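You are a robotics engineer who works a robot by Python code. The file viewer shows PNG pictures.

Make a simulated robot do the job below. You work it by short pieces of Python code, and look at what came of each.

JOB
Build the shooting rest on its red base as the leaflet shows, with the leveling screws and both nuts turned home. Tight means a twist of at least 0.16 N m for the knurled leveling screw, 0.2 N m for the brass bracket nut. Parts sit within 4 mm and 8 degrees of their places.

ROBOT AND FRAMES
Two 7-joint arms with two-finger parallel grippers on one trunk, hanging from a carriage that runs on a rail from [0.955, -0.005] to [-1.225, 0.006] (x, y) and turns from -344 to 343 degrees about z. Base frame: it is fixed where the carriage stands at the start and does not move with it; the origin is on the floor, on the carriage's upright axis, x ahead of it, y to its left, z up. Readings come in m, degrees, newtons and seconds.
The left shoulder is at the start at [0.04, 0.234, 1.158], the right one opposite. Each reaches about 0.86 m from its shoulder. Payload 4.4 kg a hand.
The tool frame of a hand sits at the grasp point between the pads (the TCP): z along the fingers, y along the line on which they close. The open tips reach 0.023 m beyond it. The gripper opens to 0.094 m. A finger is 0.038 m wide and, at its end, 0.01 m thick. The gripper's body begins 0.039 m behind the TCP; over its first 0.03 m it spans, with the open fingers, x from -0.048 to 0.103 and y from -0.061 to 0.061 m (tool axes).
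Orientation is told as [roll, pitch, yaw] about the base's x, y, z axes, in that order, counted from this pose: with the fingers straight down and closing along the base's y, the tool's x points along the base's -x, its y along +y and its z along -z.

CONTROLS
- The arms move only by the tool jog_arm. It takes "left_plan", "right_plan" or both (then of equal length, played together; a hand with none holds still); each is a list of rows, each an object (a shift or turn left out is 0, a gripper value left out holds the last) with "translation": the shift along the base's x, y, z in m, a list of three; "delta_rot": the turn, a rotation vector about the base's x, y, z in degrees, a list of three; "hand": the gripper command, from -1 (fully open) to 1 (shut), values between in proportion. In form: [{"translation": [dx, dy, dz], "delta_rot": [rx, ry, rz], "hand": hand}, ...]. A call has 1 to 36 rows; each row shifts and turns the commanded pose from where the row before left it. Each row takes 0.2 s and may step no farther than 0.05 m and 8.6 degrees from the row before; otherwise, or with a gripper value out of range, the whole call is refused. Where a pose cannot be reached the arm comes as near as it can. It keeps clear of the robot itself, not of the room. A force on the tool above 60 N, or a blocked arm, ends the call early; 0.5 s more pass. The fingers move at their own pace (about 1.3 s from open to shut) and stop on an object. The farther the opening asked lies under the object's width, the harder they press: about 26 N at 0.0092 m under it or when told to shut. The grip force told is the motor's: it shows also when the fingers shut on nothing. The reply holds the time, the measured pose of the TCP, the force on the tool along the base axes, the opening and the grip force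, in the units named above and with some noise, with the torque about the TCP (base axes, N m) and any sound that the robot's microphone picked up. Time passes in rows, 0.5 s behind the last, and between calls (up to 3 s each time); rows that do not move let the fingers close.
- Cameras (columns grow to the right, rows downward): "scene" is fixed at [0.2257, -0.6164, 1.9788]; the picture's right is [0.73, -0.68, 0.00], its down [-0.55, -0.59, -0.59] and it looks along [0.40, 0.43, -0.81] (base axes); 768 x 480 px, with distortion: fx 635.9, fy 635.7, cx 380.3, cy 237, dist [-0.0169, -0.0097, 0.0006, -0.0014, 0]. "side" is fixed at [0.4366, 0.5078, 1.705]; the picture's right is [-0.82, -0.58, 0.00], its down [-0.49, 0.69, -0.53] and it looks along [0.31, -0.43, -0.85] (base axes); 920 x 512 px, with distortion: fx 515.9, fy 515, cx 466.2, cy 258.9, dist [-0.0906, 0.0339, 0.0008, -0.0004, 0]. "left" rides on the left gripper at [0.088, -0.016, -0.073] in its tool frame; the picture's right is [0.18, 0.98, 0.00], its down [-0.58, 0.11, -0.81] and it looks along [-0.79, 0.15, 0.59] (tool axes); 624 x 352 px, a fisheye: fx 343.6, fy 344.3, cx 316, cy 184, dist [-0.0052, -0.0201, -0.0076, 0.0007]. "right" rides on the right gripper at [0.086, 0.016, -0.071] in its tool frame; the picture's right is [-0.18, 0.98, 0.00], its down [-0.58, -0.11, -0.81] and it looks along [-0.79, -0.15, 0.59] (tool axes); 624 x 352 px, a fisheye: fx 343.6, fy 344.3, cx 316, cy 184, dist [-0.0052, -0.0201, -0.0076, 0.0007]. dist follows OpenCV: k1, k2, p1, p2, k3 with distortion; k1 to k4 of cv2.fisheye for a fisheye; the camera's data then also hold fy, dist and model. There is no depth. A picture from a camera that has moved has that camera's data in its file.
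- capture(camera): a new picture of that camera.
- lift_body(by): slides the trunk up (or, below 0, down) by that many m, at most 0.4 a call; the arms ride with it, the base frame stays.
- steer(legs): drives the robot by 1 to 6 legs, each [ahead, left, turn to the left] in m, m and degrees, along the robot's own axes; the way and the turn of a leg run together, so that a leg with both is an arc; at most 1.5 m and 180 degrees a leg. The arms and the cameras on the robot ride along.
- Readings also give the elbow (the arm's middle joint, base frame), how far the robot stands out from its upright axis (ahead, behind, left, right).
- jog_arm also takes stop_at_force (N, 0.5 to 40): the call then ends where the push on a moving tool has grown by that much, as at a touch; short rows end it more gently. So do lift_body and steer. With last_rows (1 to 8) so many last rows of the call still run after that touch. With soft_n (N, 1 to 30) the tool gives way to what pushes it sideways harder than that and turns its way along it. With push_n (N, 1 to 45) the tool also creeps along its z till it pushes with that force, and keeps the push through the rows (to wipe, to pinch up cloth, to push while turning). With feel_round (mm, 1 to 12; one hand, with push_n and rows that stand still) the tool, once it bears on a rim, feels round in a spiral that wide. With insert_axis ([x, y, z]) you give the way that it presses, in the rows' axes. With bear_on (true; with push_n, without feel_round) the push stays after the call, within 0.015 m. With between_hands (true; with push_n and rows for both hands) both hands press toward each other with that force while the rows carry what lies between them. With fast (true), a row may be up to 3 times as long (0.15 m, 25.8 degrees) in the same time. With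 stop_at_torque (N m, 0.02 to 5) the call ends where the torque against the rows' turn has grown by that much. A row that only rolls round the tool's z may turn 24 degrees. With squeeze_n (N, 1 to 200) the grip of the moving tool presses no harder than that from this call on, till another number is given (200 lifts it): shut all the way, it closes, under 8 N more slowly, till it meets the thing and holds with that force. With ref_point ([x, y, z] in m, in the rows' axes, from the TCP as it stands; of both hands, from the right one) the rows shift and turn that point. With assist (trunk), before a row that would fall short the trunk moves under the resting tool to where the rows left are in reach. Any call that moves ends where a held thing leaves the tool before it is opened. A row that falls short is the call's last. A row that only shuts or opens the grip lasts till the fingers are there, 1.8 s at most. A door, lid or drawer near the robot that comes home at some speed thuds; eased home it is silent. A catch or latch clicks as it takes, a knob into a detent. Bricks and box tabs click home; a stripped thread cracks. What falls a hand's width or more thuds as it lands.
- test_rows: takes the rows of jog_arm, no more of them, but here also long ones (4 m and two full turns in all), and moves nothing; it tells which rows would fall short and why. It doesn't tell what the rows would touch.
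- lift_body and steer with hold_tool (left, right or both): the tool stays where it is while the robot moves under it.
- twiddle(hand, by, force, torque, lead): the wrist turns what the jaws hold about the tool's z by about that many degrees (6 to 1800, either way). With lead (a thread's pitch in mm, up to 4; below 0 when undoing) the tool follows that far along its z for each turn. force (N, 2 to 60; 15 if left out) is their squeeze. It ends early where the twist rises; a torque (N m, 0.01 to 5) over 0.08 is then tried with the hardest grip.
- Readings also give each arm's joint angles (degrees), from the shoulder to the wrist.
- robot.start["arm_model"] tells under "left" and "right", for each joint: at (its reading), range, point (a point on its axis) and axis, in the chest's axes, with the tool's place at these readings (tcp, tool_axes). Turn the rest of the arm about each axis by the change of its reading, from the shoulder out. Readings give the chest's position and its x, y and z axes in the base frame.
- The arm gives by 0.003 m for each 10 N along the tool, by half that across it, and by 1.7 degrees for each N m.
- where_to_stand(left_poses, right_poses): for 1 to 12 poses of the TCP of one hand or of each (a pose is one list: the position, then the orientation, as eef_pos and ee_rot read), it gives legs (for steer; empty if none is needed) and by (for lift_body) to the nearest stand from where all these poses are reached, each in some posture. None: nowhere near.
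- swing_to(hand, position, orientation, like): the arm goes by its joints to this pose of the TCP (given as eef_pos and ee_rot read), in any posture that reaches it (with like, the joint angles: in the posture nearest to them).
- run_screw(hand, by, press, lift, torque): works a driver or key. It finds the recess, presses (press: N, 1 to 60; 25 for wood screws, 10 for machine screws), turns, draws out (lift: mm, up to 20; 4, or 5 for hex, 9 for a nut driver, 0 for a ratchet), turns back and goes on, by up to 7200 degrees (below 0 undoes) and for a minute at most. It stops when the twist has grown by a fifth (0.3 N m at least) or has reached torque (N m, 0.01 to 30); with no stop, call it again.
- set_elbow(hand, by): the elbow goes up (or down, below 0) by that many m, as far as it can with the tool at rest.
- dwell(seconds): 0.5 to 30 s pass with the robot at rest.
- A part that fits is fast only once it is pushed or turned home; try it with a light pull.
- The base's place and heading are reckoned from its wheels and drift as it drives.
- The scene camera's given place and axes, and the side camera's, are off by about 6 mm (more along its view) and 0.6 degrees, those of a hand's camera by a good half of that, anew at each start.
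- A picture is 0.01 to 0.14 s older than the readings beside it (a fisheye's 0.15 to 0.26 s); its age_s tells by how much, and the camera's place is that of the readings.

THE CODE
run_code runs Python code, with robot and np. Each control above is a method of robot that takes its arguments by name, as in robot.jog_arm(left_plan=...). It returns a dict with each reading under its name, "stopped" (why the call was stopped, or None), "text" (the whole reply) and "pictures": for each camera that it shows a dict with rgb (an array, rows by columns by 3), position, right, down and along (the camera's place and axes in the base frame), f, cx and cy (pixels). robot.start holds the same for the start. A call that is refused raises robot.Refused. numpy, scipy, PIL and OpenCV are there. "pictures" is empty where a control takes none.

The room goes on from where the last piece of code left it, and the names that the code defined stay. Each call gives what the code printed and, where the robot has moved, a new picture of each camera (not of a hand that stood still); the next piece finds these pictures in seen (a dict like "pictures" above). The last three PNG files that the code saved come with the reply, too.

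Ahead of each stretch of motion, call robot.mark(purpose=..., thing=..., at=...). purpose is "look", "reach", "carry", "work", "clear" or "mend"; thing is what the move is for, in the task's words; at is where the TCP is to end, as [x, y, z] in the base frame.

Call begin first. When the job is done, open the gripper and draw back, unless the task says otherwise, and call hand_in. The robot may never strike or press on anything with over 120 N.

Request:
begin()

```text
The code runs in /workdir/runs/start0.
time_s: 0.0
left_eef_pos: [0.5851, 0.2629, 1.1528]
left_ee_rot: [0.0, 0.0, 0.2]
left_contact_force: [-0.4, 0.6, 0.3]
left_moment: [0.01, 0.0, 0.04]
left_gripper_width: 0.094
left_finger_force: 0.2
left_joint angles: [99.5, 40.5, -79.3, 82.5, -84.8, 107.6, -136.5]
left_elbow: [0.3405, 0.4564, 1.2137]
right_eef_pos: [0.5218, -0.2023, 1.0855]
right_ee_rot: [0.0, 0.1, -0.1]
right_contact_force: [0.5, 0.0, -0.7]
right_moment: [0.03, 0.02, 0.0]
right_gripper_width: 0.094
right_finger_force: 0.0
right_joint angles: [94.0, 42.4, -81.1, 101.8, -84.6, 100.8, -119.8]
right_elbow: [0.3355, -0.4619, 1.1837]
trunk travel left (down, up): [-0.375, 0.395]
robot x, y, heading: [-0.0003, -0.0009, 0.1]
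stands out: [0.64, 0.094, 0.531, 0.537]
chest position: [-0.0004, 0.0003, 1.1578]
chest axes: [[1.0, 0.0, 0.0], [0.0, 1.0, 0.0], [0.0, 0.0, 1.0]]
at 0 s; pictures: scene, right, left, side
```

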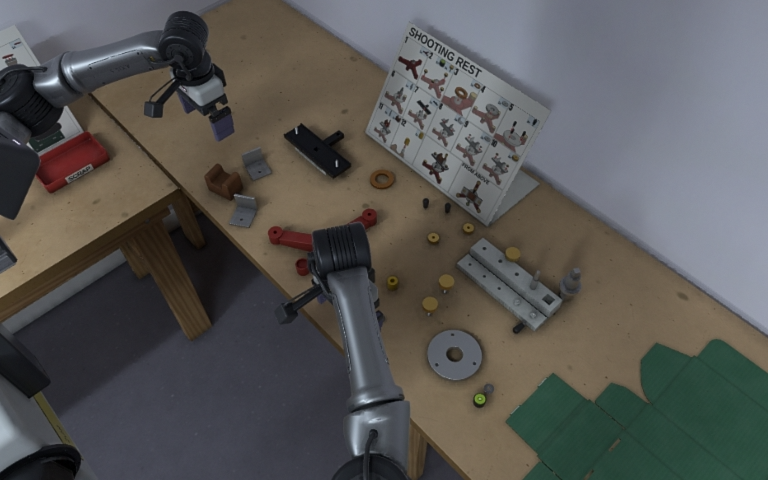

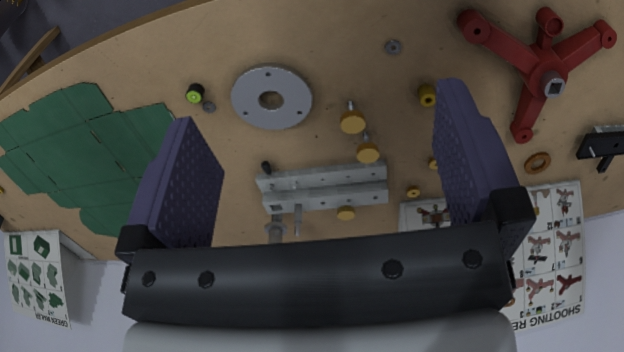

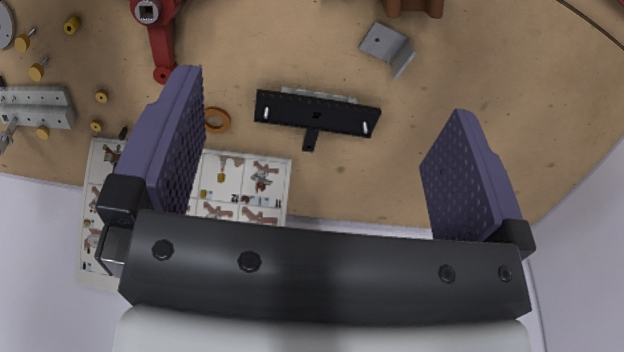

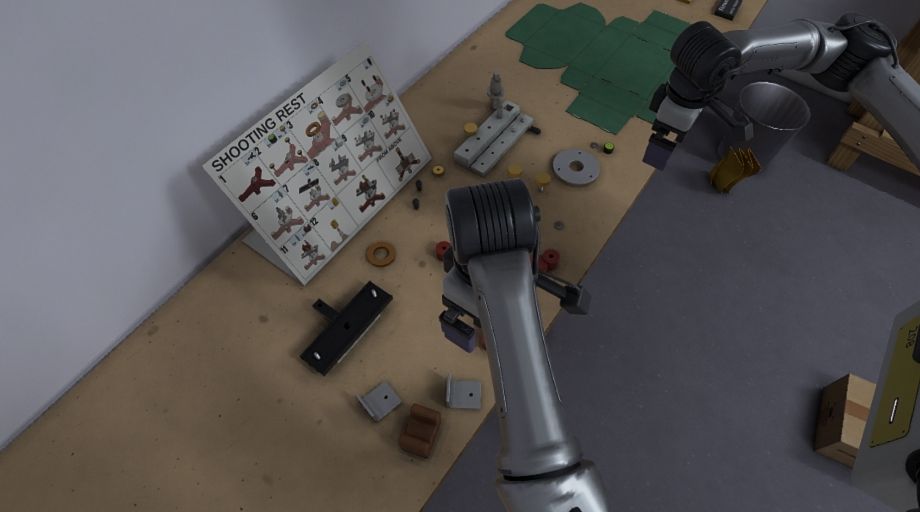

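```python
import numpy as np, cv2
from PIL import Image
print(robot.start.keys())
P=robot.start['pictures']
for k,v in P.items():
    print(k,{a:(b if a!='rgb' else b.shape) for a,b in v.items()})
print(robot.start['arm_model'])
def crop(p,x0,y0,x1,y1,s,name,rot=0):
    im=Image.fromarray(np.asarray(p['rgb']).astype(np.uint8)).crop((x0,y0,x1,y1))
    im=im.resize((int((x1-x0)*s),int((y1-y0)*s)),Image.LANCZOS)
    if rot: im=im.rotate(rot,expand=True)
    im.save(name)
crop(P['scene'],350,10,570,240,5,'a.png')
crop(P['side'],190,30,450,300,4.5,'b.png')
crop(P['scene'],180,100,600,420,3,'c.png')
```

```text
dict_keys(['stopped', 'text', 'time_s', 'left_eef_pos', 'left_ee_rot', 'left_contact_force', 'left_moment', 'left_gripper_width', 'left_finger_force', 'left_joint angles', 'left_elbow', 'right_eef_pos', 'right_ee_rot', 'right_contact_force', 'right_moment', 'right_gripper_width', 'right_finger_force', 'right_joint angles', 'right_elbow', 'trunk travel left (down, up)', 'robot x, y, heading', 'stands out', 'chest position', 'chest axes', 'pictures', 'arm_model'])
scene {'position': array([ 0.2257, -0.6164,  1.9788]), 'right': array([ 0.7299, -0.6835,  0.    ]), 'down': array([-0.5514, -0.5888, -0.591 ]), 'along': array([ 0.4039,  0.4314, -0.8067]), 'f': 635.9, 'cx': 380.3, 'cy': 237.0, 'fy': 635.7, 'dist': array([-0.0169, -0.0097,  0.0006, -0.0014,  0.    ]), 'model': 'radial', 'age_s': 0.06, 'rgb': (480, 768, 3)}
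right {'position': array([ 0.4364, -0.1854,  1.1567]), 'right': array([ 1.868e-01,  9.824e-01, -2.000e-04]), 'down': array([ 0.5814, -0.1104,  0.8061]), 'along': array([ 0.7919, -0.1507, -0.5917]), 'f': 343.6, 'cx': 316.0, 'cy': 184.0, 'fy': 344.3, 'dist': array([-0.0052, -0.0201, -0.0076,  0.0007]), 'model': 'fisheye', 'age_s': 0.211, 'rgb': (352, 624, 3)}
left {'position': array([0.4994, 0.248 , 1.2252]), 'right': array([-1.858e-01,  9.826e-01,  7.000e-04]), 'down': array([0.5824, 0.1096, 0.8054]), 'along': array([ 0.7914,  0.15  , -0.5927]), 'f': 343.6, 'cx': 316.0, 'cy': 184.0, 'fy': 344.3, 'dist': array([-0.0052, -0.0201, -0.0076,  0.0007]), 'model': 'fisheye', 'age_s': 0.187, 'rgb': (352, 624, 3)}
side {'position': array([0.4366, 0.5078, 1.705 ]), 'right': array([-0.816 , -0.5781,  0.    ]), 'down': array([-0.4895,  0.691 , -0.5318]), 'along': array([ 0.3074, -0.434 , -0.8468]), 'f': 515.9, 'cx': 466.2, 'cy': 258.9, 'fy': 515.0, 'dist': array([-0.0906,  0.0339,  0.0008, -0.0004,  0.    ]), 'model': 'radial', 'age_s': 0.044, 'rgb': (512, 920, 3)}
{'left': {'at': [99.53, 40.54, -79.31, 82.47, -84.76, 107.61, -136.53], 'range': [[-66.0, 170.0], [-23.0, 147.0], [-147.0, 147.0], [2.0, 144.0], [-164.0, 164.0], [-115.0, 115.0], [-172.0, 172.0]], 'point': [[0.04, 0.1614, 0.0], [0.04, 0.2344, 0.0], [0.1242, 0.3074, 0.0142], [0.3394, 0.4544, 0.0562], [0.4323, 0.4094, 0.0904], [0.5855, 0.2644, 0.1574], [0.5855, 0.2644, 0.1024]], 'axis': [[0.0, -1.0, 0.0], [-0.1656, 0.0, 0.9862], [-0.7494, -0.65, -0.1258], [0.2817, -0.141, -0.9491], [-0.6922, 0.6551, -0.3028], [0.6874, 0.7263, -0.0002], [-0.0001, 0.0003, 1.0]], 'slides': [False, False, False, False, False, False, False], 'tcp': [0.5855, 0.2644, -0.0046], 'tool_axes': [[-1.0, -0.0008, -0.0001], [-0.0008, 1.0, -0.0003], [0.0001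, -0.0003, -1.0]]}, 'right': {'at': [94.03, 42.36, -81.06, 101.79, -84.61, 100.75, -119.78], 'range': [[-66.0, 170.0], [-23.0, 147.0], [-147.0, 147.0], [2.0, 144.0], [-164.0, 164.0], [-115.0, 115.0], [-172.0, 172.0]], 'point': [[0.04, -0.1614, 0.0], [0.04, -0.2343, 0.0], [0.1228, -0.3101, 0.0059], [0.3364, -0.4639, 0.0258], [0.4141, -0.3911, 0.0481], [0.5223, -0.2025, 0.0895], [0.5223, -0.2024, 0.0345]], 'axis': [[0.0, -1.0, 0.0], [0.0703, 0.0, -0.9975], [0.7371, -0.6738, 0.0519], [-0.1739, -0.1148, 0.9781], [0.4887, 0.8522, 0.1869], [-0.8675, 0.4975, 0.0001], [0.0001, 0.0004, -1.0]], 'slides': [False, False, False, False, False, False, False], 'tcp': [0.5223, -0.2024, -0.0725], 'tool_axes': [[-1.0, 0.0009, -0.0001], [0.0009, 1.0, 0.0004], [0.0001, 0.0004, -1.0]]}}
at 0 s; pictures: a.png, b.png, c.png
```

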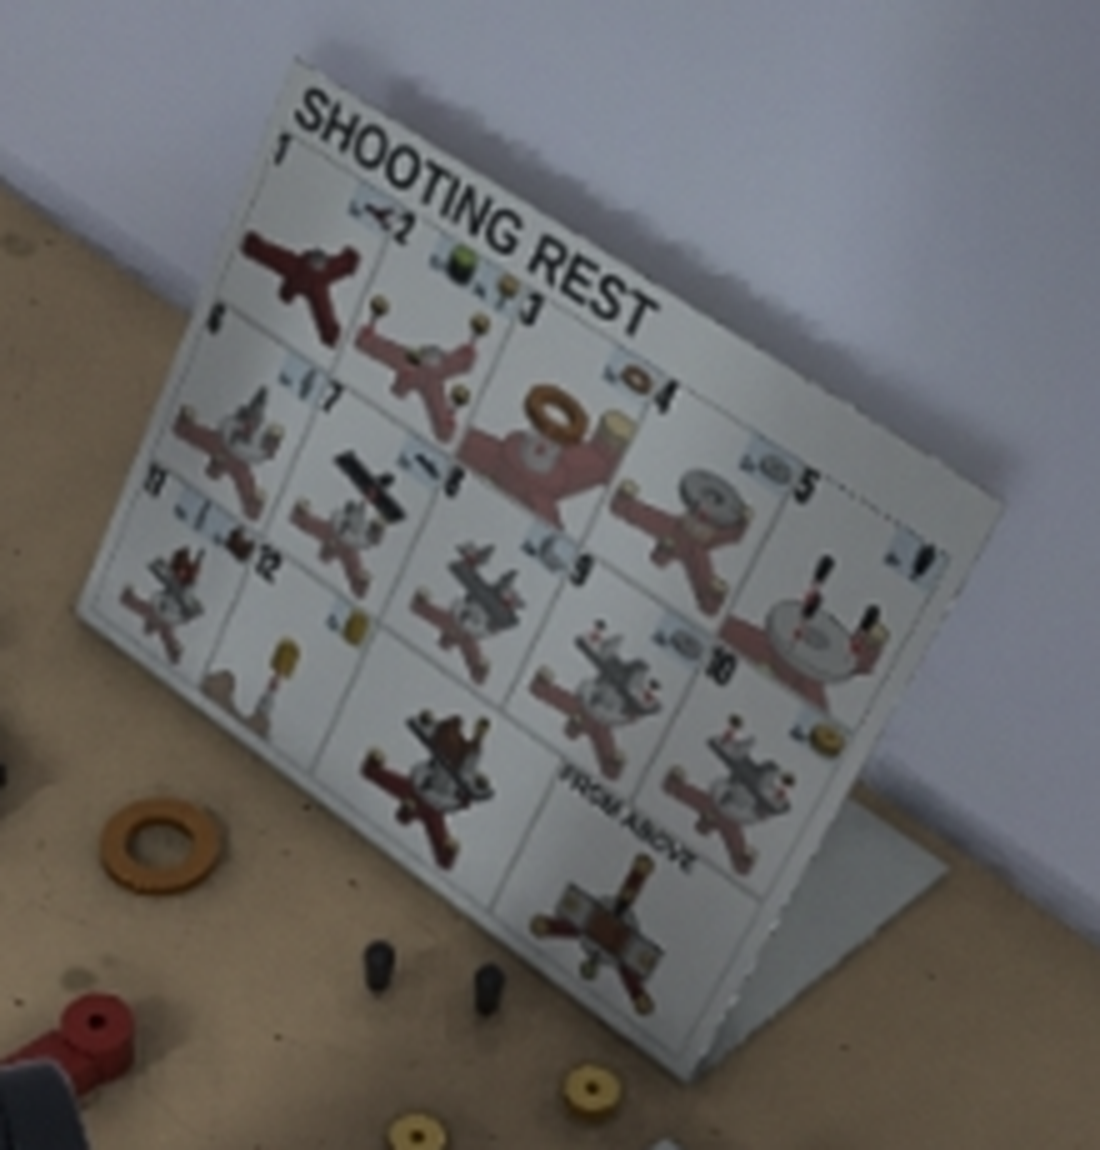

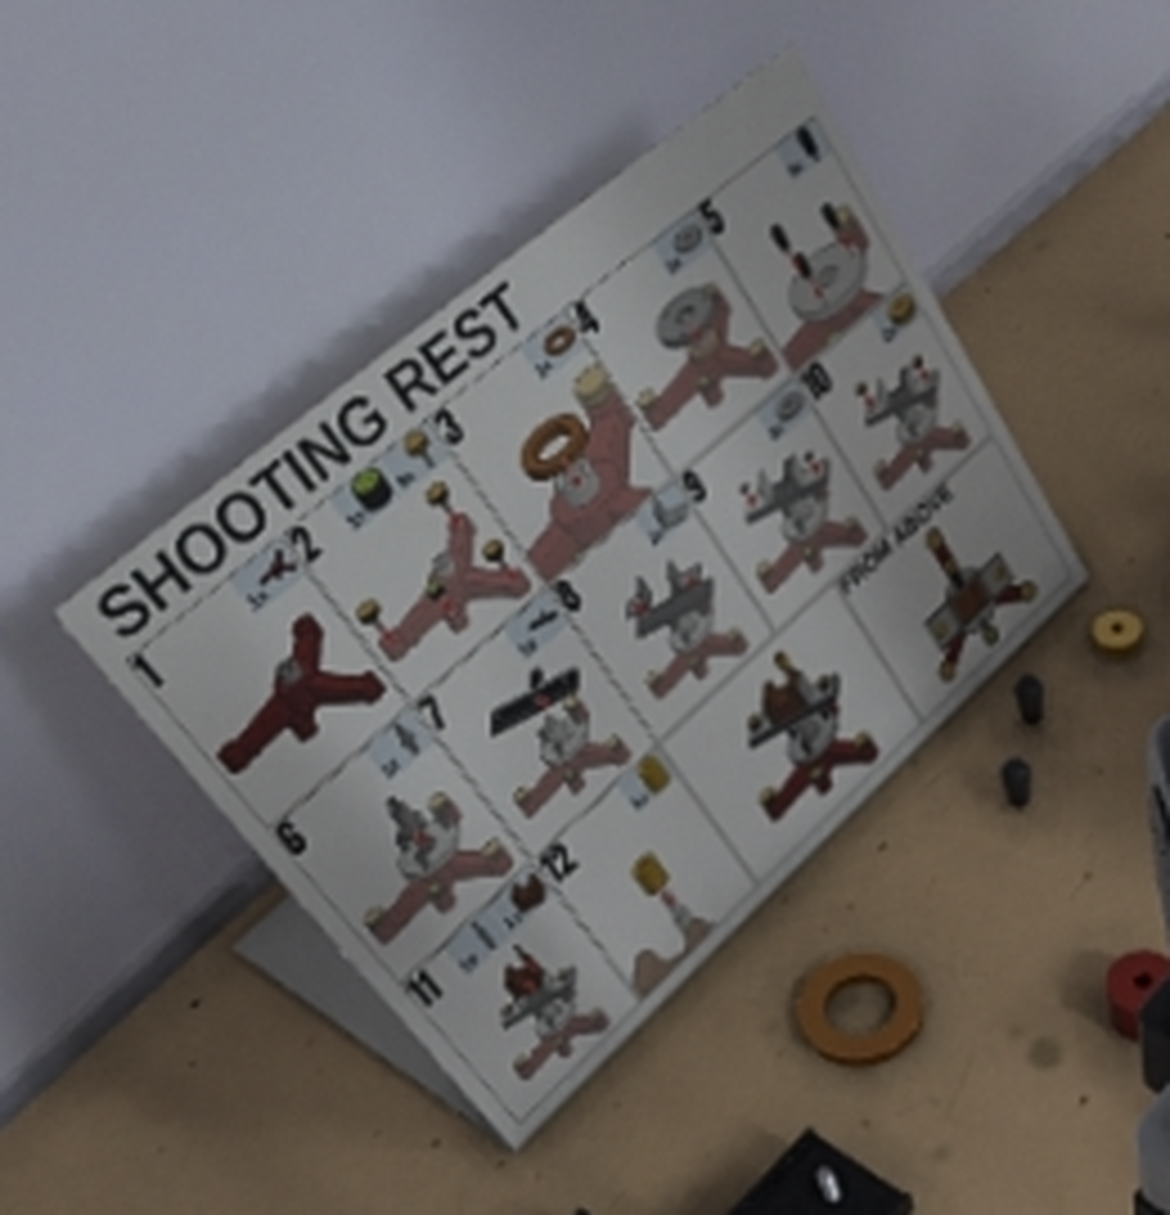

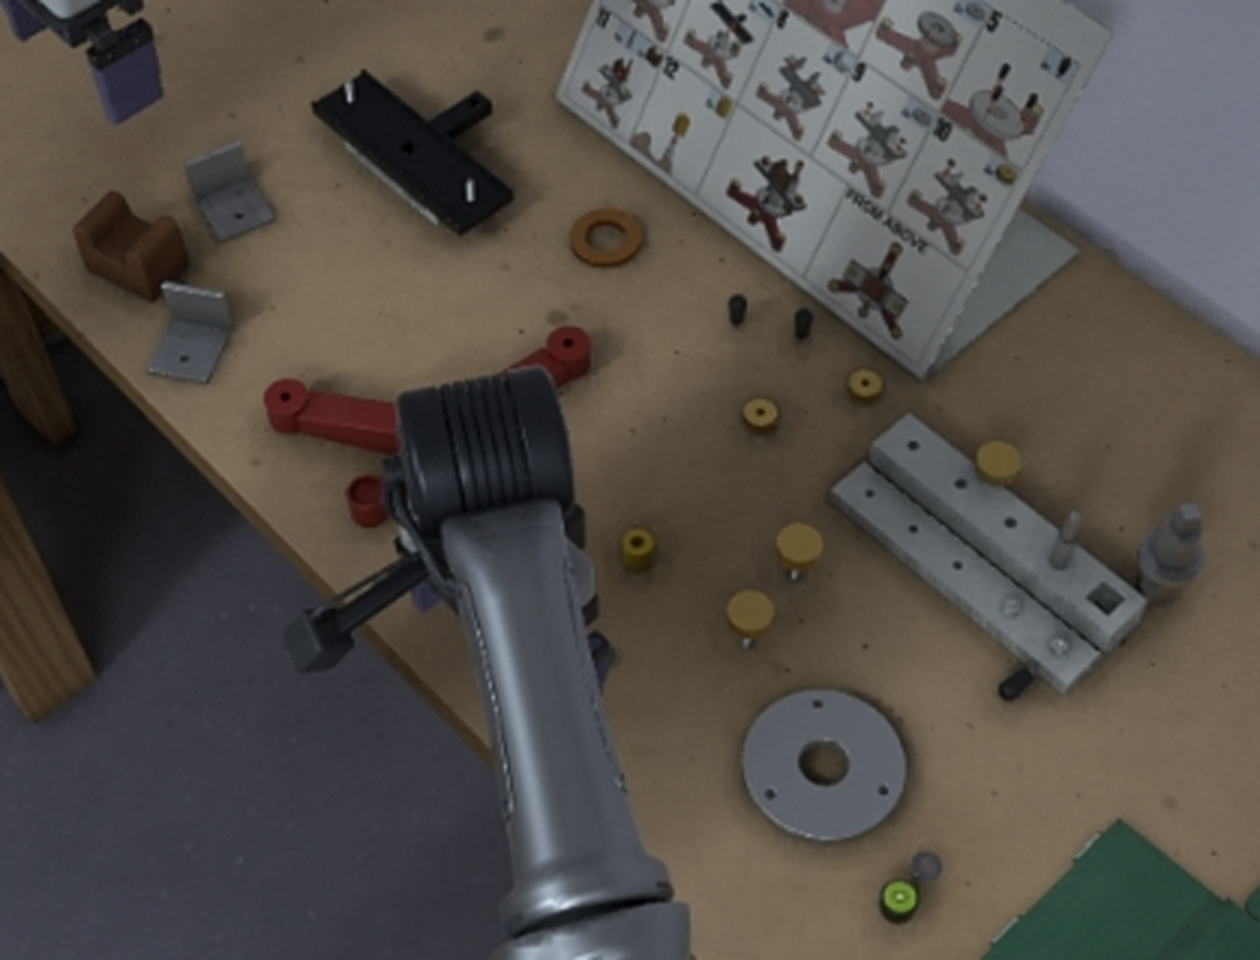

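```python
import time
def avg(cam,n=6):
    acc=None
    for i in range(n):
        r=robot.capture(camera=cam)
        p=r['pictures'][cam]
        a=np.asarray(p['rgb']).astype(float)
        acc=a if acc is None else acc+a
    q=dict(p); q['rgb']=acc/n
    return q
t=time.time()
A0={c:avg(c,8) for c in ['scene','side','left','right']}
print(time.time()-t)
def ray(p,u,v):
    K=np.array([[p['f'],0,p['cx']],[0,p['fy'],p['cy']],[0,0,1.]])
    pt=np.array([[[u,v]]],float)
    if p['model']=='fisheye':
        x=cv2.fisheye.undistortPoints(pt,K,np.array(p['dist'],float).reshape(4,1))[0,0]
    else:
        x=cv2.undistortPoints(pt,K,np.array(p['dist'],float))[0,0]
    d=x[0]*np.array(p['right'])+x[1]*np.array(p['down'])+np.array(p['along'])
    return np.array(p['position']),d/np.linalg.norm(d)
def proj(p,X):
    X=np.atleast_2d(np.array(X,float))-np.array(p['position'])
    R=np.array([p['right'],p['down'],p['along']])
    c=X@R.T
    d=p['dist']
    if p['model']=='fisheye':
        r=np.hypot(c[:,0],c[:,1]); th=np.arctan2(r,c[:,2])
        td=th*(1+d[0]*th**2+d[1]*th**4+d[2]*th**6+d[3]*th**8)
        s=td/np.maximum(r,1e-12); x=c[:,0]*s; y=c[:,1]*s
    else:
        a=c[:,0]/c[:,2]; b=c[:,1]/c[:,2]; r2=a*a+b*b
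        k=1+d[0]*r2+d[1]*r2**2+d[4]*r2**3
        x=a*k+2*d[2]*a*b+d[3]*(r2+2*a*a); y=b*k+d[2]*(r2+2*b*b)+2*d[3]*a*b
    o=np.stack([p['f']*x+p['cx'],p['fy']*y+p['cy']],1)
    return o[0] if len(o)==1 else o
def onz(p,u,v,z):
    o,d=ray(p,u,v); return o+d*(z-o[2])/d[2]
def tri(obs):
    A=np.zeros((3,3));b=np.zeros(3)
    for p,u,v in obs:
        o,d=ray(p,u,v); M=np.eye(3)-np.outer(d,d); A+=M; b+=M@o
    X=np.linalg.solve(A,b)
    return X,[np.round(proj(p,X)-[u,v],1) for p,u,v in obs]
def crop(p,x0,y0,x1,y1,s,name,rot=0,gain=1.0,gamma=1.0):
    a=np.clip(np.asarray(p['rgb']).astype(float)*gain,0,255)
    a=255*(a/255)**gamma
    im=Image.fromarray(a.astype(np.uint8)).crop((x0,y0,x1,y1))
    im=im.resize((int((x1-x0)*s),int((y1-y0)*s)),Image.BICUBIC)
    if rot: im=im.rotate(rot,expand=True)
    im.save(name)
crop(A0['right'],160,20,460,260,4,'a.png',gain=1.3)
crop(A0['side'],420,50,640,280,5,'b.png',gain=1.3)
crop(A0['scene'],410,190,600,420,5,'c.png',gain=1.3)
```

```text
31.814361095428467
at 0 s; pictures: a.png, b.png, c.png
```

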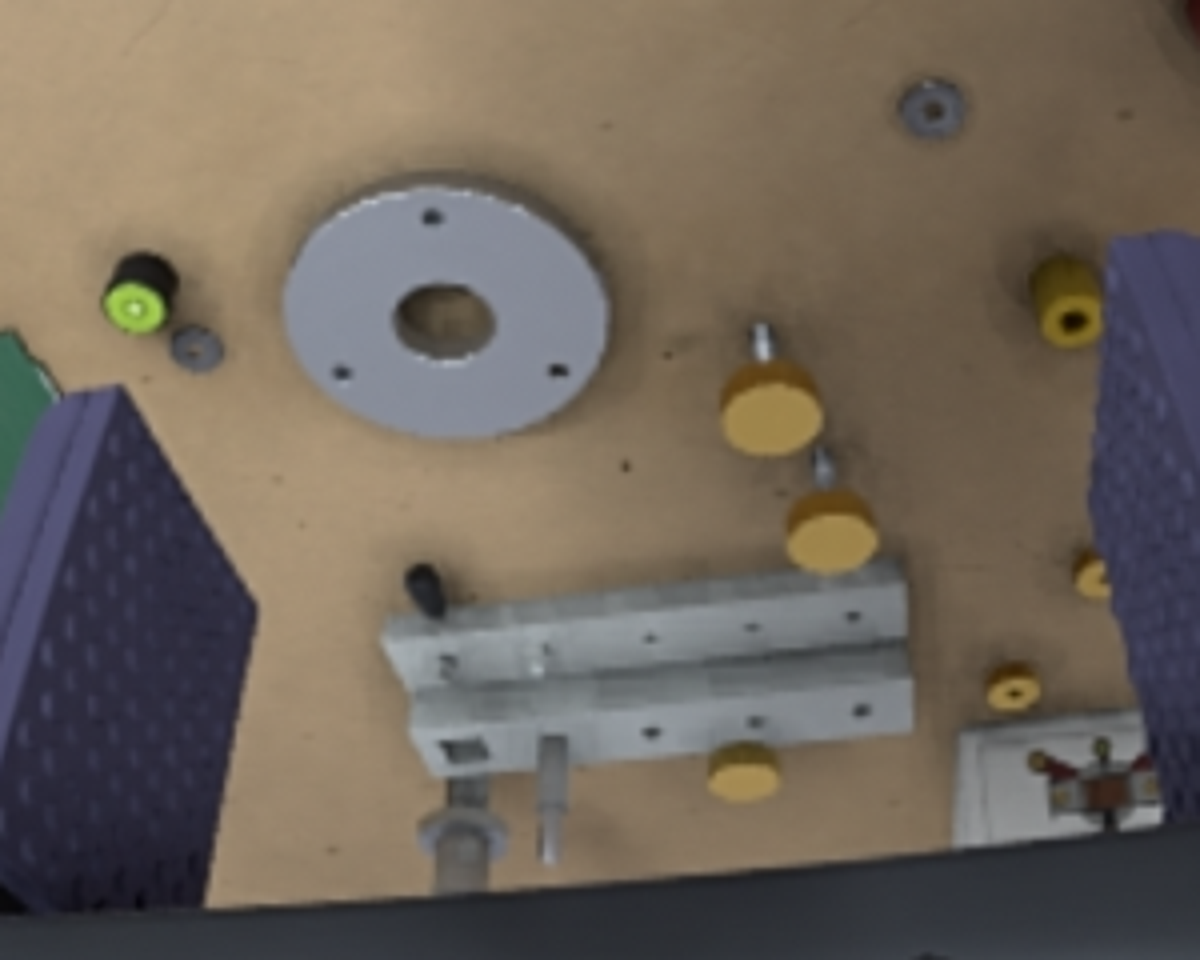

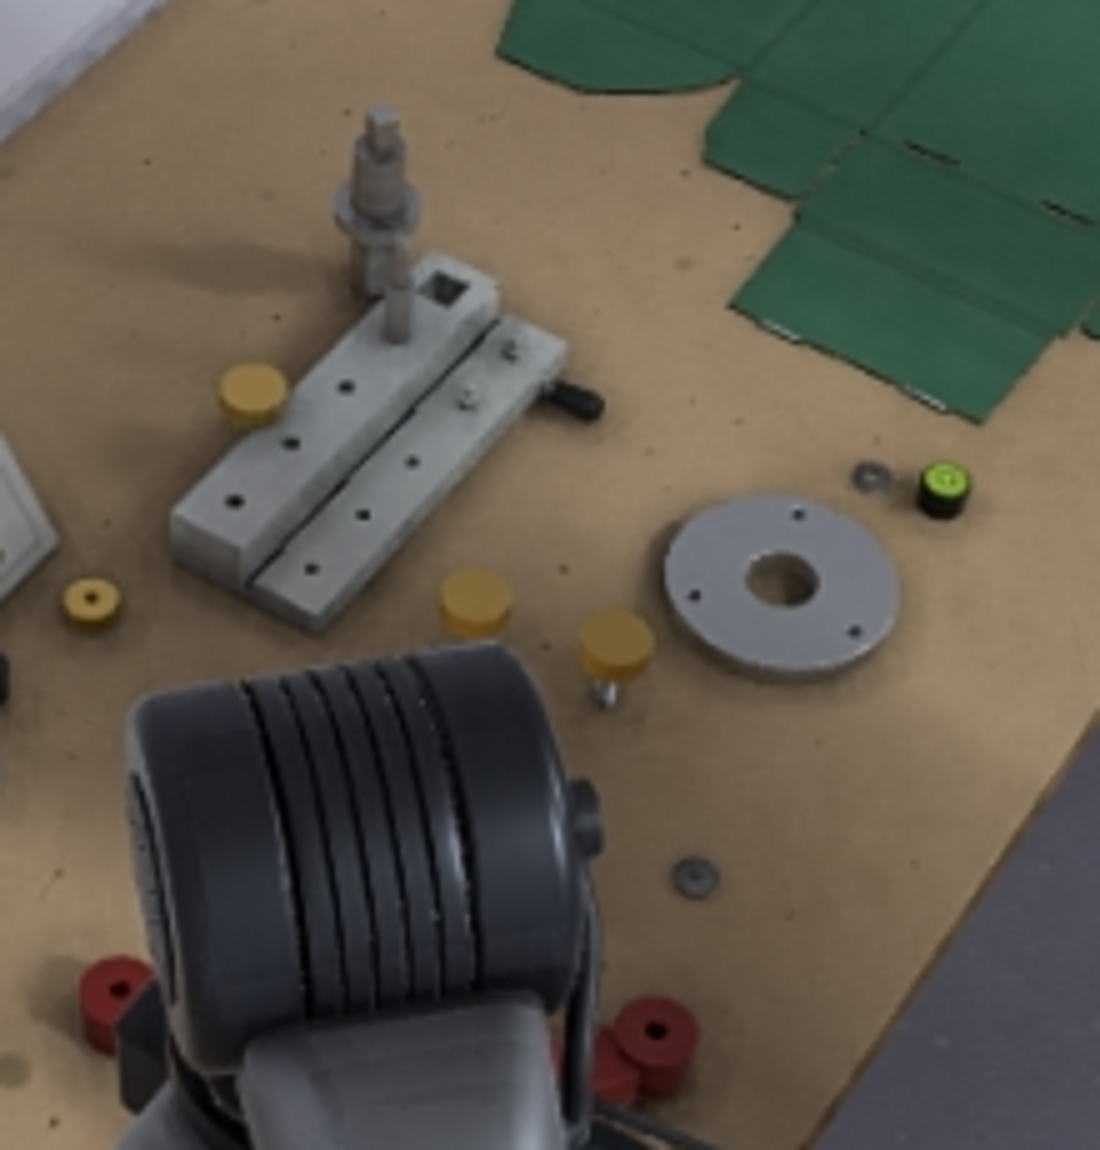

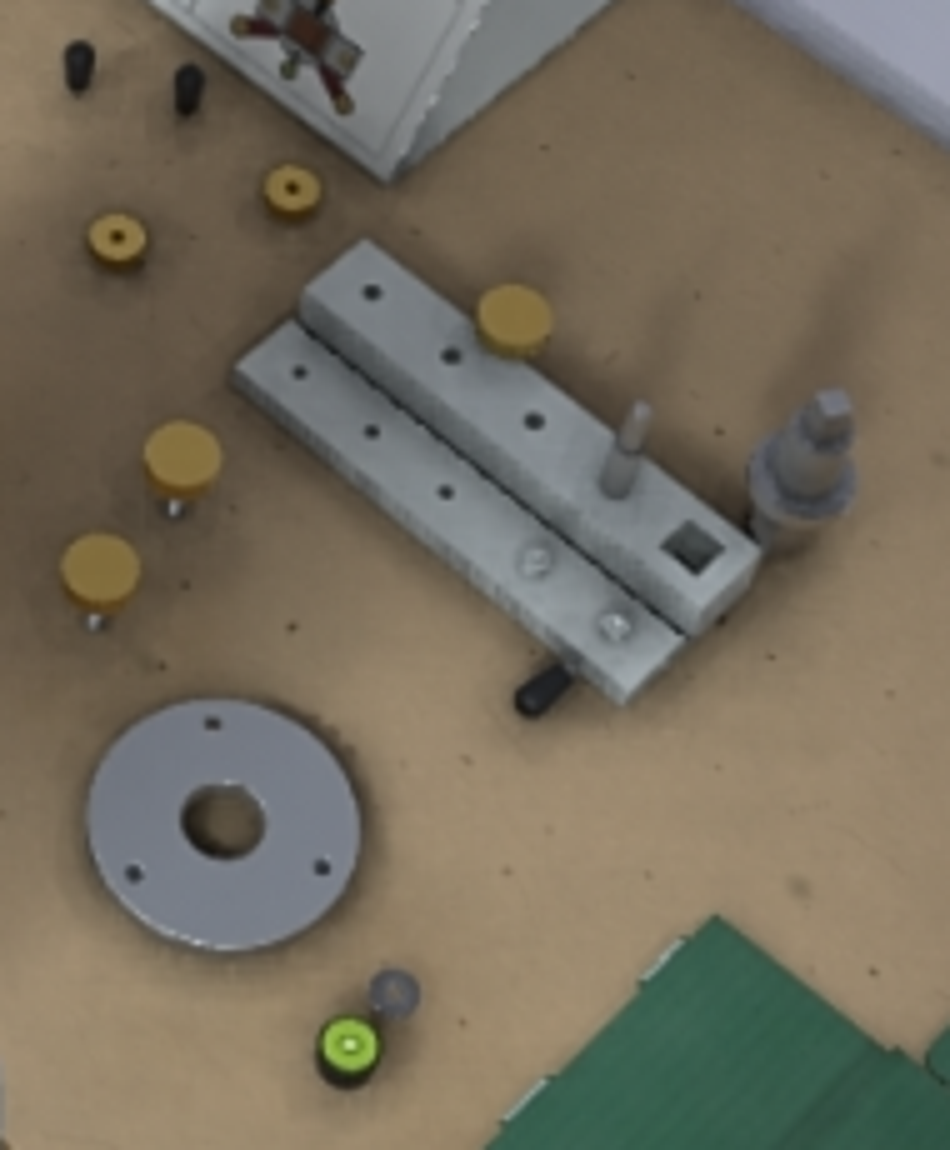

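```python
S,D,L,R=A0['scene'],A0['side'],A0['left'],A0['right']
def s_(x,y): return (S,410+x/5-0.5,190+y/5-0.5)
def d_(x,y): return (D,420+x/5-0.5,50+y/5-0.5)
def r_(x,y): return (R,160+x/4-0.5,20+y/4-0.5)
pts={
'wheel c':[s_(223,821),d_(782,578),r_(445,321)],
'wheel h1':[s_(212,723),d_(694,595),r_(558,371)],
'wheel h2':[s_(134,874),d_(854,632),r_(432,217)],
'wheel h3':[s_(322,868),d_(798,514),r_(342,373)],
'level':[s_(350,1044),d_(945,479),r_(135,307)],
'washer1':[s_(394,994),d_(872,477),r_(197,349)],
'washer2':[d_(695,877),r_(932,110)],
'screwA':[s_(100,566),d_(617,638),r_(772,420)],
'screwB':[s_(182,454),d_(476,597),r_(832,543)],
'screwC':[s_(515,316),d_(253,390),r_(744,779)],
'nut2':[s_(292,188),d_(91,598),r_(1014,692)],
'rackh1':[s_(372,292),d_(234,501),r_(862,711)],
'rackh2':[s_(451,355),d_(291,443),r_(756,722)],
'rackh3':[s_(534,421),d_(346,387),r_(651,733)],
'rackl1':[s_(300,372),d_(311,569),r_(853,616)],
'rackl3':[s_(446,492),d_(412,461),r_(651,638)],
'racksq':[s_(692,548),d_(444,288),r_(463,750)],
'ramtop':[s_(832,402),d_(382,117)],
}
for k,o in pts.items():
    X,e=tri(o); print(k,X.round(4),e)
crop(A0['right'],420,0,624,200,5,'a.png',gain=1.3)
crop(A0['left'],200,0,480,180,4,'b.png',gain=1.3)
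crop(A0['side'],280,220,500,470,4.5,'c.png',gain=1.3)
```

```text
wheel c [ 0.7085 -0.3034  0.8139] [array([-4.6,  2.3]), array([-3.4, -0.5]), array([-4.6,  3.4])]
wheel h1 [ 0.7368 -0.271   0.8143] [array([-4.4,  2.5]), array([-3.2, -0.9]), array([-3.8,  3. ])]
wheel h2 [ 0.6662 -0.2948  0.8138] [array([-4.6,  2.3]), array([-3.4, -1. ]), array([-4.4,  2.8])]
wheel h3 [ 0.7226 -0.3444  0.8134] [array([-4.4,  2.4]), array([-3.5, -0.6]), array([-4.4,  2.9])]
level [ 0.6747 -0.4018  0.8172] [array([-4.4,  2.5]), array([-3.7, -0.3]), array([-4.6,  3.3])]
washer1 [ 0.7083 -0.397   0.8025] [array([-4.4,  2.4]), array([-3.7, -0.3]), array([-4.6,  3. ])]
washer2 [ 0.651  -0.1361  0.8112] [array([-0.3, -0.7]), array([ 0.3, -1.3])]
screwA [ 0.7406 -0.2008  0.8475] [array([-4.3,  2.7]), array([-3.1, -1.2]), array([-3.3,  3.1])]
screwB [ 0.8049 -0.1865  0.846 ] [array([-4.2,  2.9]), array([-3.1, -1.3]), array([-2.9,  2.9])]
screwC [ 0.9624 -0.2369  0.8435] [array([-3.9,  3.3]), array([-3.3, -0.8]), array([-2.7,  2.9])]
nut2 [ 0.9634 -0.11    0.8123] [array([-3.8,  3.2]), array([-3. , -1.1]), array([-2.3,  2.7])]
rackh1 [ 0.9335 -0.1815  0.8329] [array([-3.9,  3.1]), array([-3.1, -1. ]), array([-2.7,  2.8])]
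rackh2 [ 0.9334 -0.2275  0.8329] [array([-3.8,  3.2]), array([-3.2, -0.8]), array([-2.7,  2.9])]
rackh3 [ 0.9337 -0.2739  0.8326] [array([-3.9,  3.2]), array([-3.3, -0.8]), array([-2.8,  2.8])]
rackl1 [ 0.8894 -0.1812  0.815 ] [array([-4.,  3.]), array([-3.1, -1. ]), array([-2.8,  2.9])]
rackl3 [ 0.8892 -0.2659  0.8151] [array([-4. ,  3.1]), array([-3.2, -0.7]), array([-2.9,  3.1])]
racksq [ 0.9334 -0.3597  0.8322] [array([-3.9,  3.4]), array([-3.4, -0.5]), array([-2.9,  3. ])]
ramtop [ 0.9811 -0.375   0.911 ] [array([-2.8,  3.3]), array([-2.2, -2.8])]
at 0 s; pictures: a.png, b.png, c.png
```

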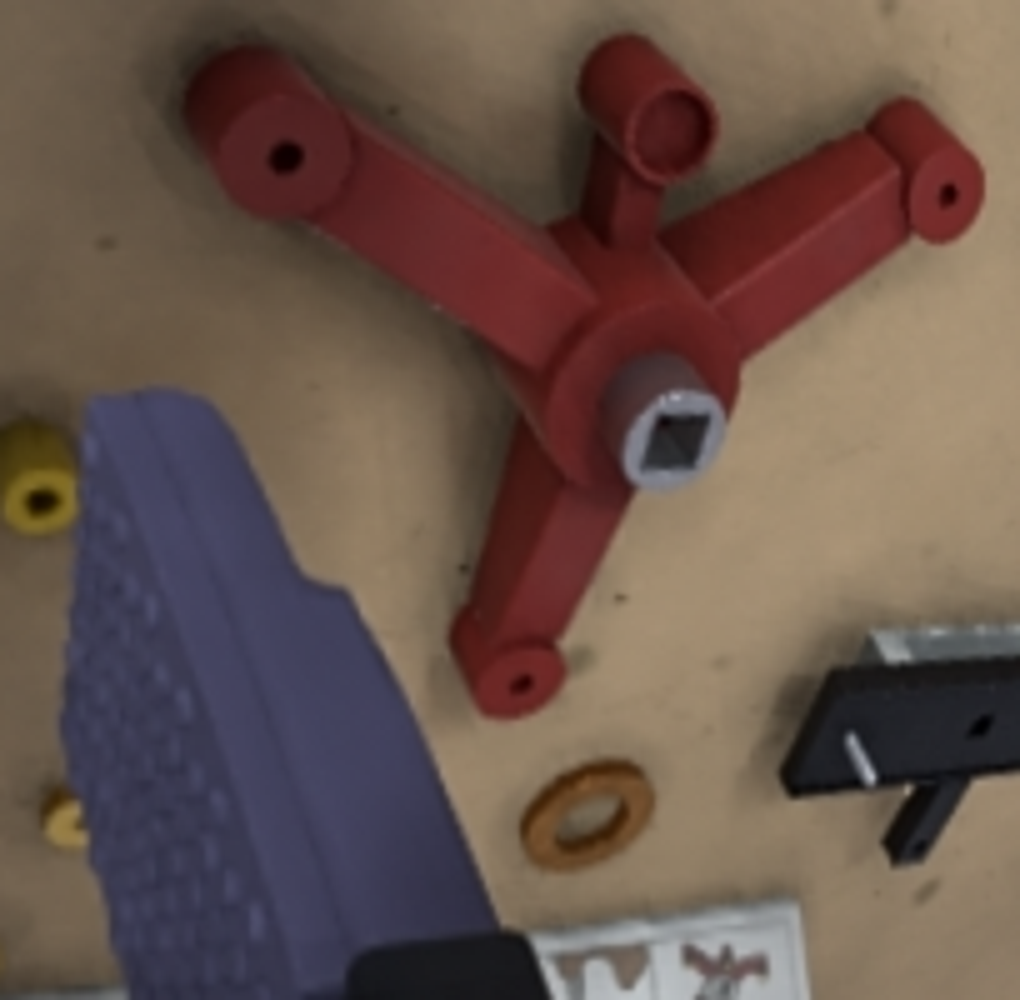

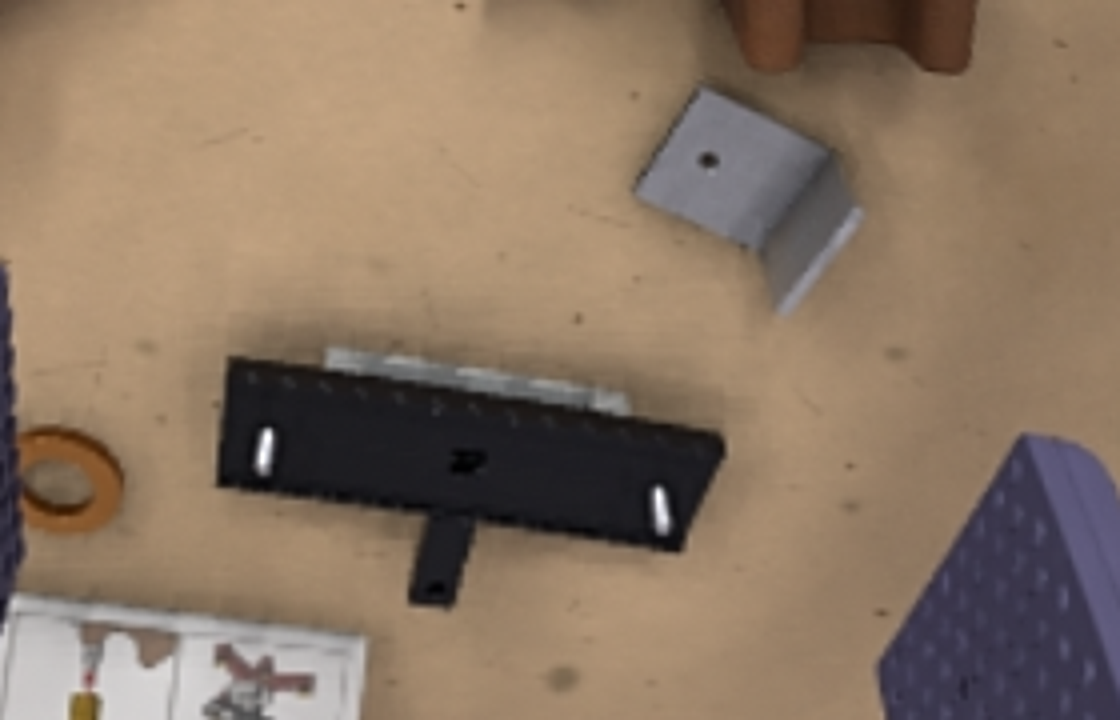

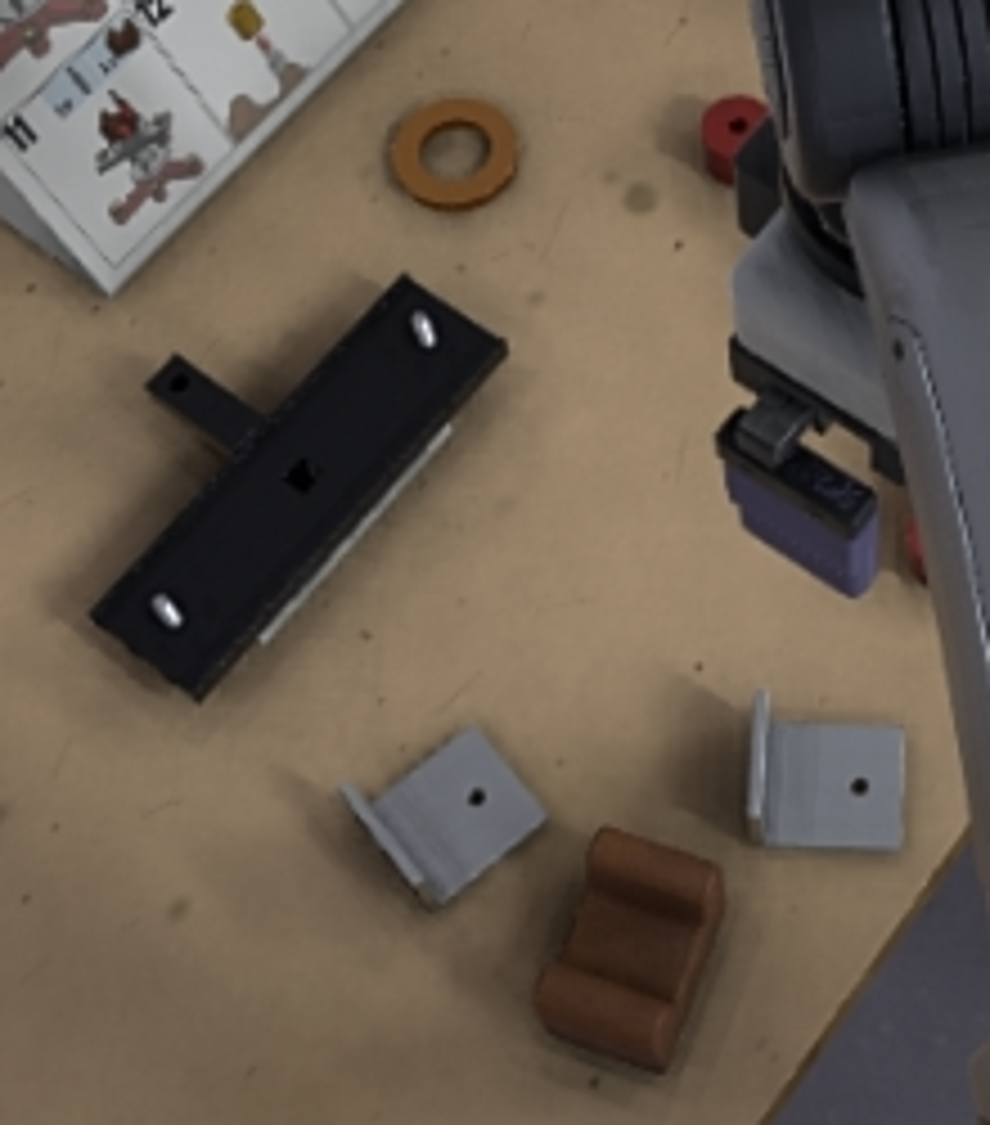

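```python
# leaflet corners: TL,TR,BR,BL
sc=np.array([[298,60],[1002,503],[690,1082],[77,608]])/5+[350,10]-0.5
sd=np.array([[57,608],[800,45],[1088,578],[515,1150]])/4.5+[190,30]-0.5
C=[]
for a,b in zip(sc,sd):
    X,e=tri([(S,*a),(D,*b)]);C.append(X);print(X.round(3),e)
W,H=1400,1100
outs=[]
for p,c in ((S,sc),(D,sd)):
    M=cv2.getPerspectiveTransform(np.float32([[0,0],[W,0],[W,H],[0,H]]),np.float32(c))
    a=cv2.warpPerspective(p['rgb'].astype(np.float32),M,(W,H),flags=cv2.INTER_LANCZOS4|cv2.WARP_INVERSE_MAP)
    a=a+1.0*(a-cv2.GaussianBlur(a,(0,0),8))
    a=np.clip(a*230/np.percentile(a,90),0,255)
    outs.append(a)
Image.fromarray(outs[0].astype(np.uint8)).save('a.png')
Image.fromarray(outs[1].astype(np.uint8)).save('b.png')
r=robot.capture(camera='left'); print(r['text']); print(r.keys())
```

```text
[1.157 0.283 1.065] [array([-1.6,  3. ]), array([-3.4, -3.4])]
[ 1.148 -0.137  1.072] [array([-2.4,  3.7]), array([-2.7, -3.6])]
[ 1.003 -0.138  0.808] [array([-2.8,  3.2]), array([-2.7, -3.1])]
[1.005 0.284 0.806] [array([-2.6,  3.1]), array([-3.6, -3.7])]
taken
dict_keys(['stopped', 'text', 'taken', 'pictures'])
at 0 s; pictures: a.png, b.png
```

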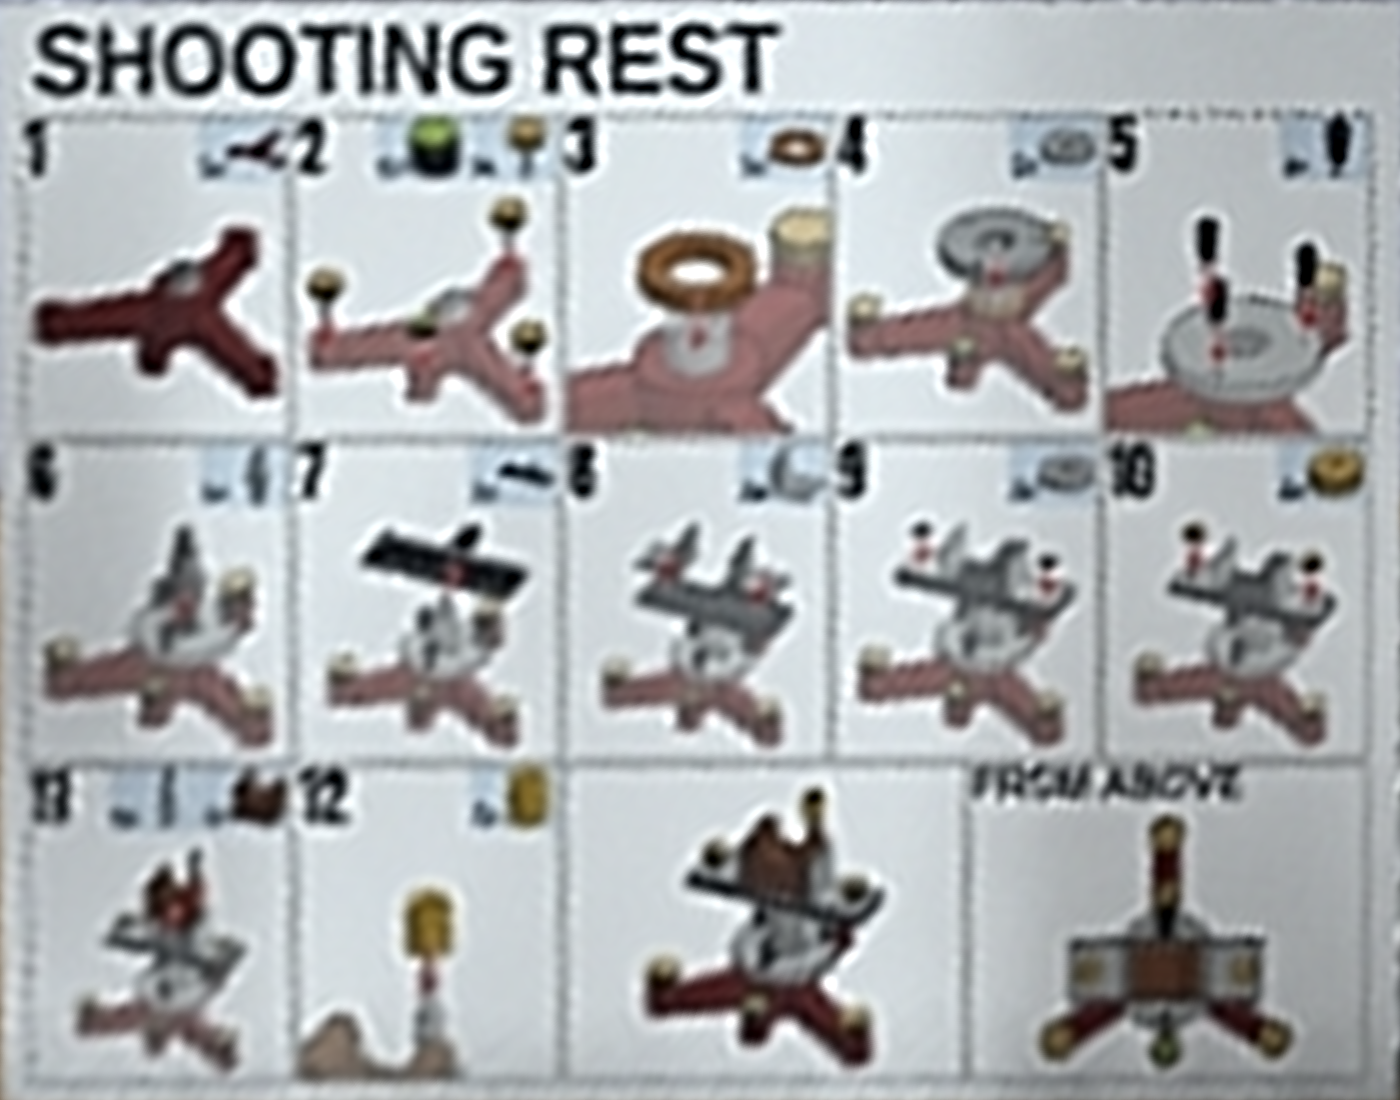

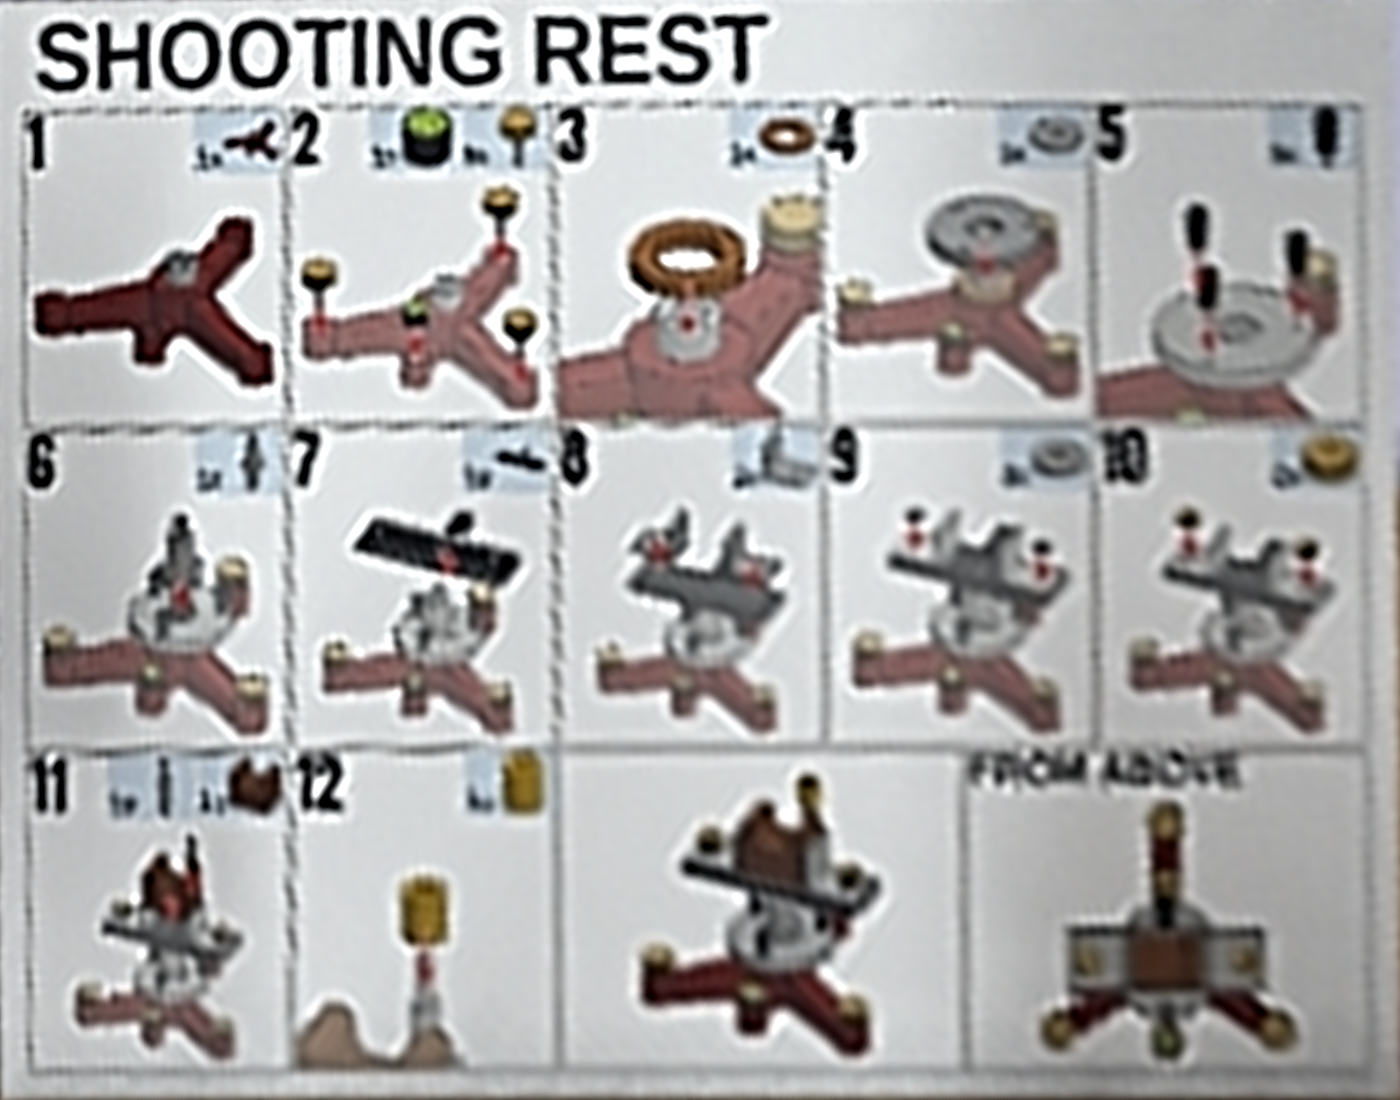

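```python
for i in range(4):
    r=robot.capture(camera='right'); p=r['pictures']['right']; print(p['position'],p['right'],p['down'],p['along'],p['age_s'])
print(P['right']['position'],P['right']['along'])
print(robot.start['text'][:200]); print(type(robot.start['left_eef_pos']),robot.start['left_eef_pos'])
print([m for m in dir(robot) if not m.startswith('_')])
crop(A0['left'],0,0,260,180,4.5,'a.png',gain=1.3)
crop(A0['scene'],190,110,410,290,5,'b.png',gain=1.3)
```

```text
[ 0.4364 -0.1854  1.1567] [ 1.868e-01  9.824e-01 -2.000e-04] [ 0.5814 -0.1104  0.8061] [ 0.7919 -0.1507 -0.5917] 0.211
[ 0.4364 -0.1854  1.1567] [ 1.868e-01  9.824e-01 -2.000e-04] [ 0.5814 -0.1104  0.8061] [ 0.7919 -0.1507 -0.5917] 0.211
[ 0.4364 -0.1854  1.1567] [ 1.868e-01  9.824e-01 -2.000e-04] [ 0.5814 -0.1104  0.8061] [ 0.7919 -0.1507 -0.5917] 0.211
[ 0.4364 -0.1854  1.1567] [ 1.868e-01  9.824e-01 -2.000e-04] [ 0.5814 -0.1104  0.8061] [ 0.7919 -0.1507 -0.5917] 0.211
[ 0.4364 -0.1854  1.1567] [ 0.7919 -0.1507 -0.5917]
time_s: 0.0
left_eef_pos: [0.5851, 0.2629, 1.1528]
left_ee_rot: [0.0, 0.0, 0.2]
left_contact_force: [-0.4, 0.6, 0.3]
left_moment: [0.01, 0.0, 0.04]
left_gripper_width: 0.094
left_finger_force: 0.2
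lef
<class 'list'> [0.5851, 0.2629, 1.1528]
['Refused', 'start']
at 0 s; pictures: a.png, b.png
```

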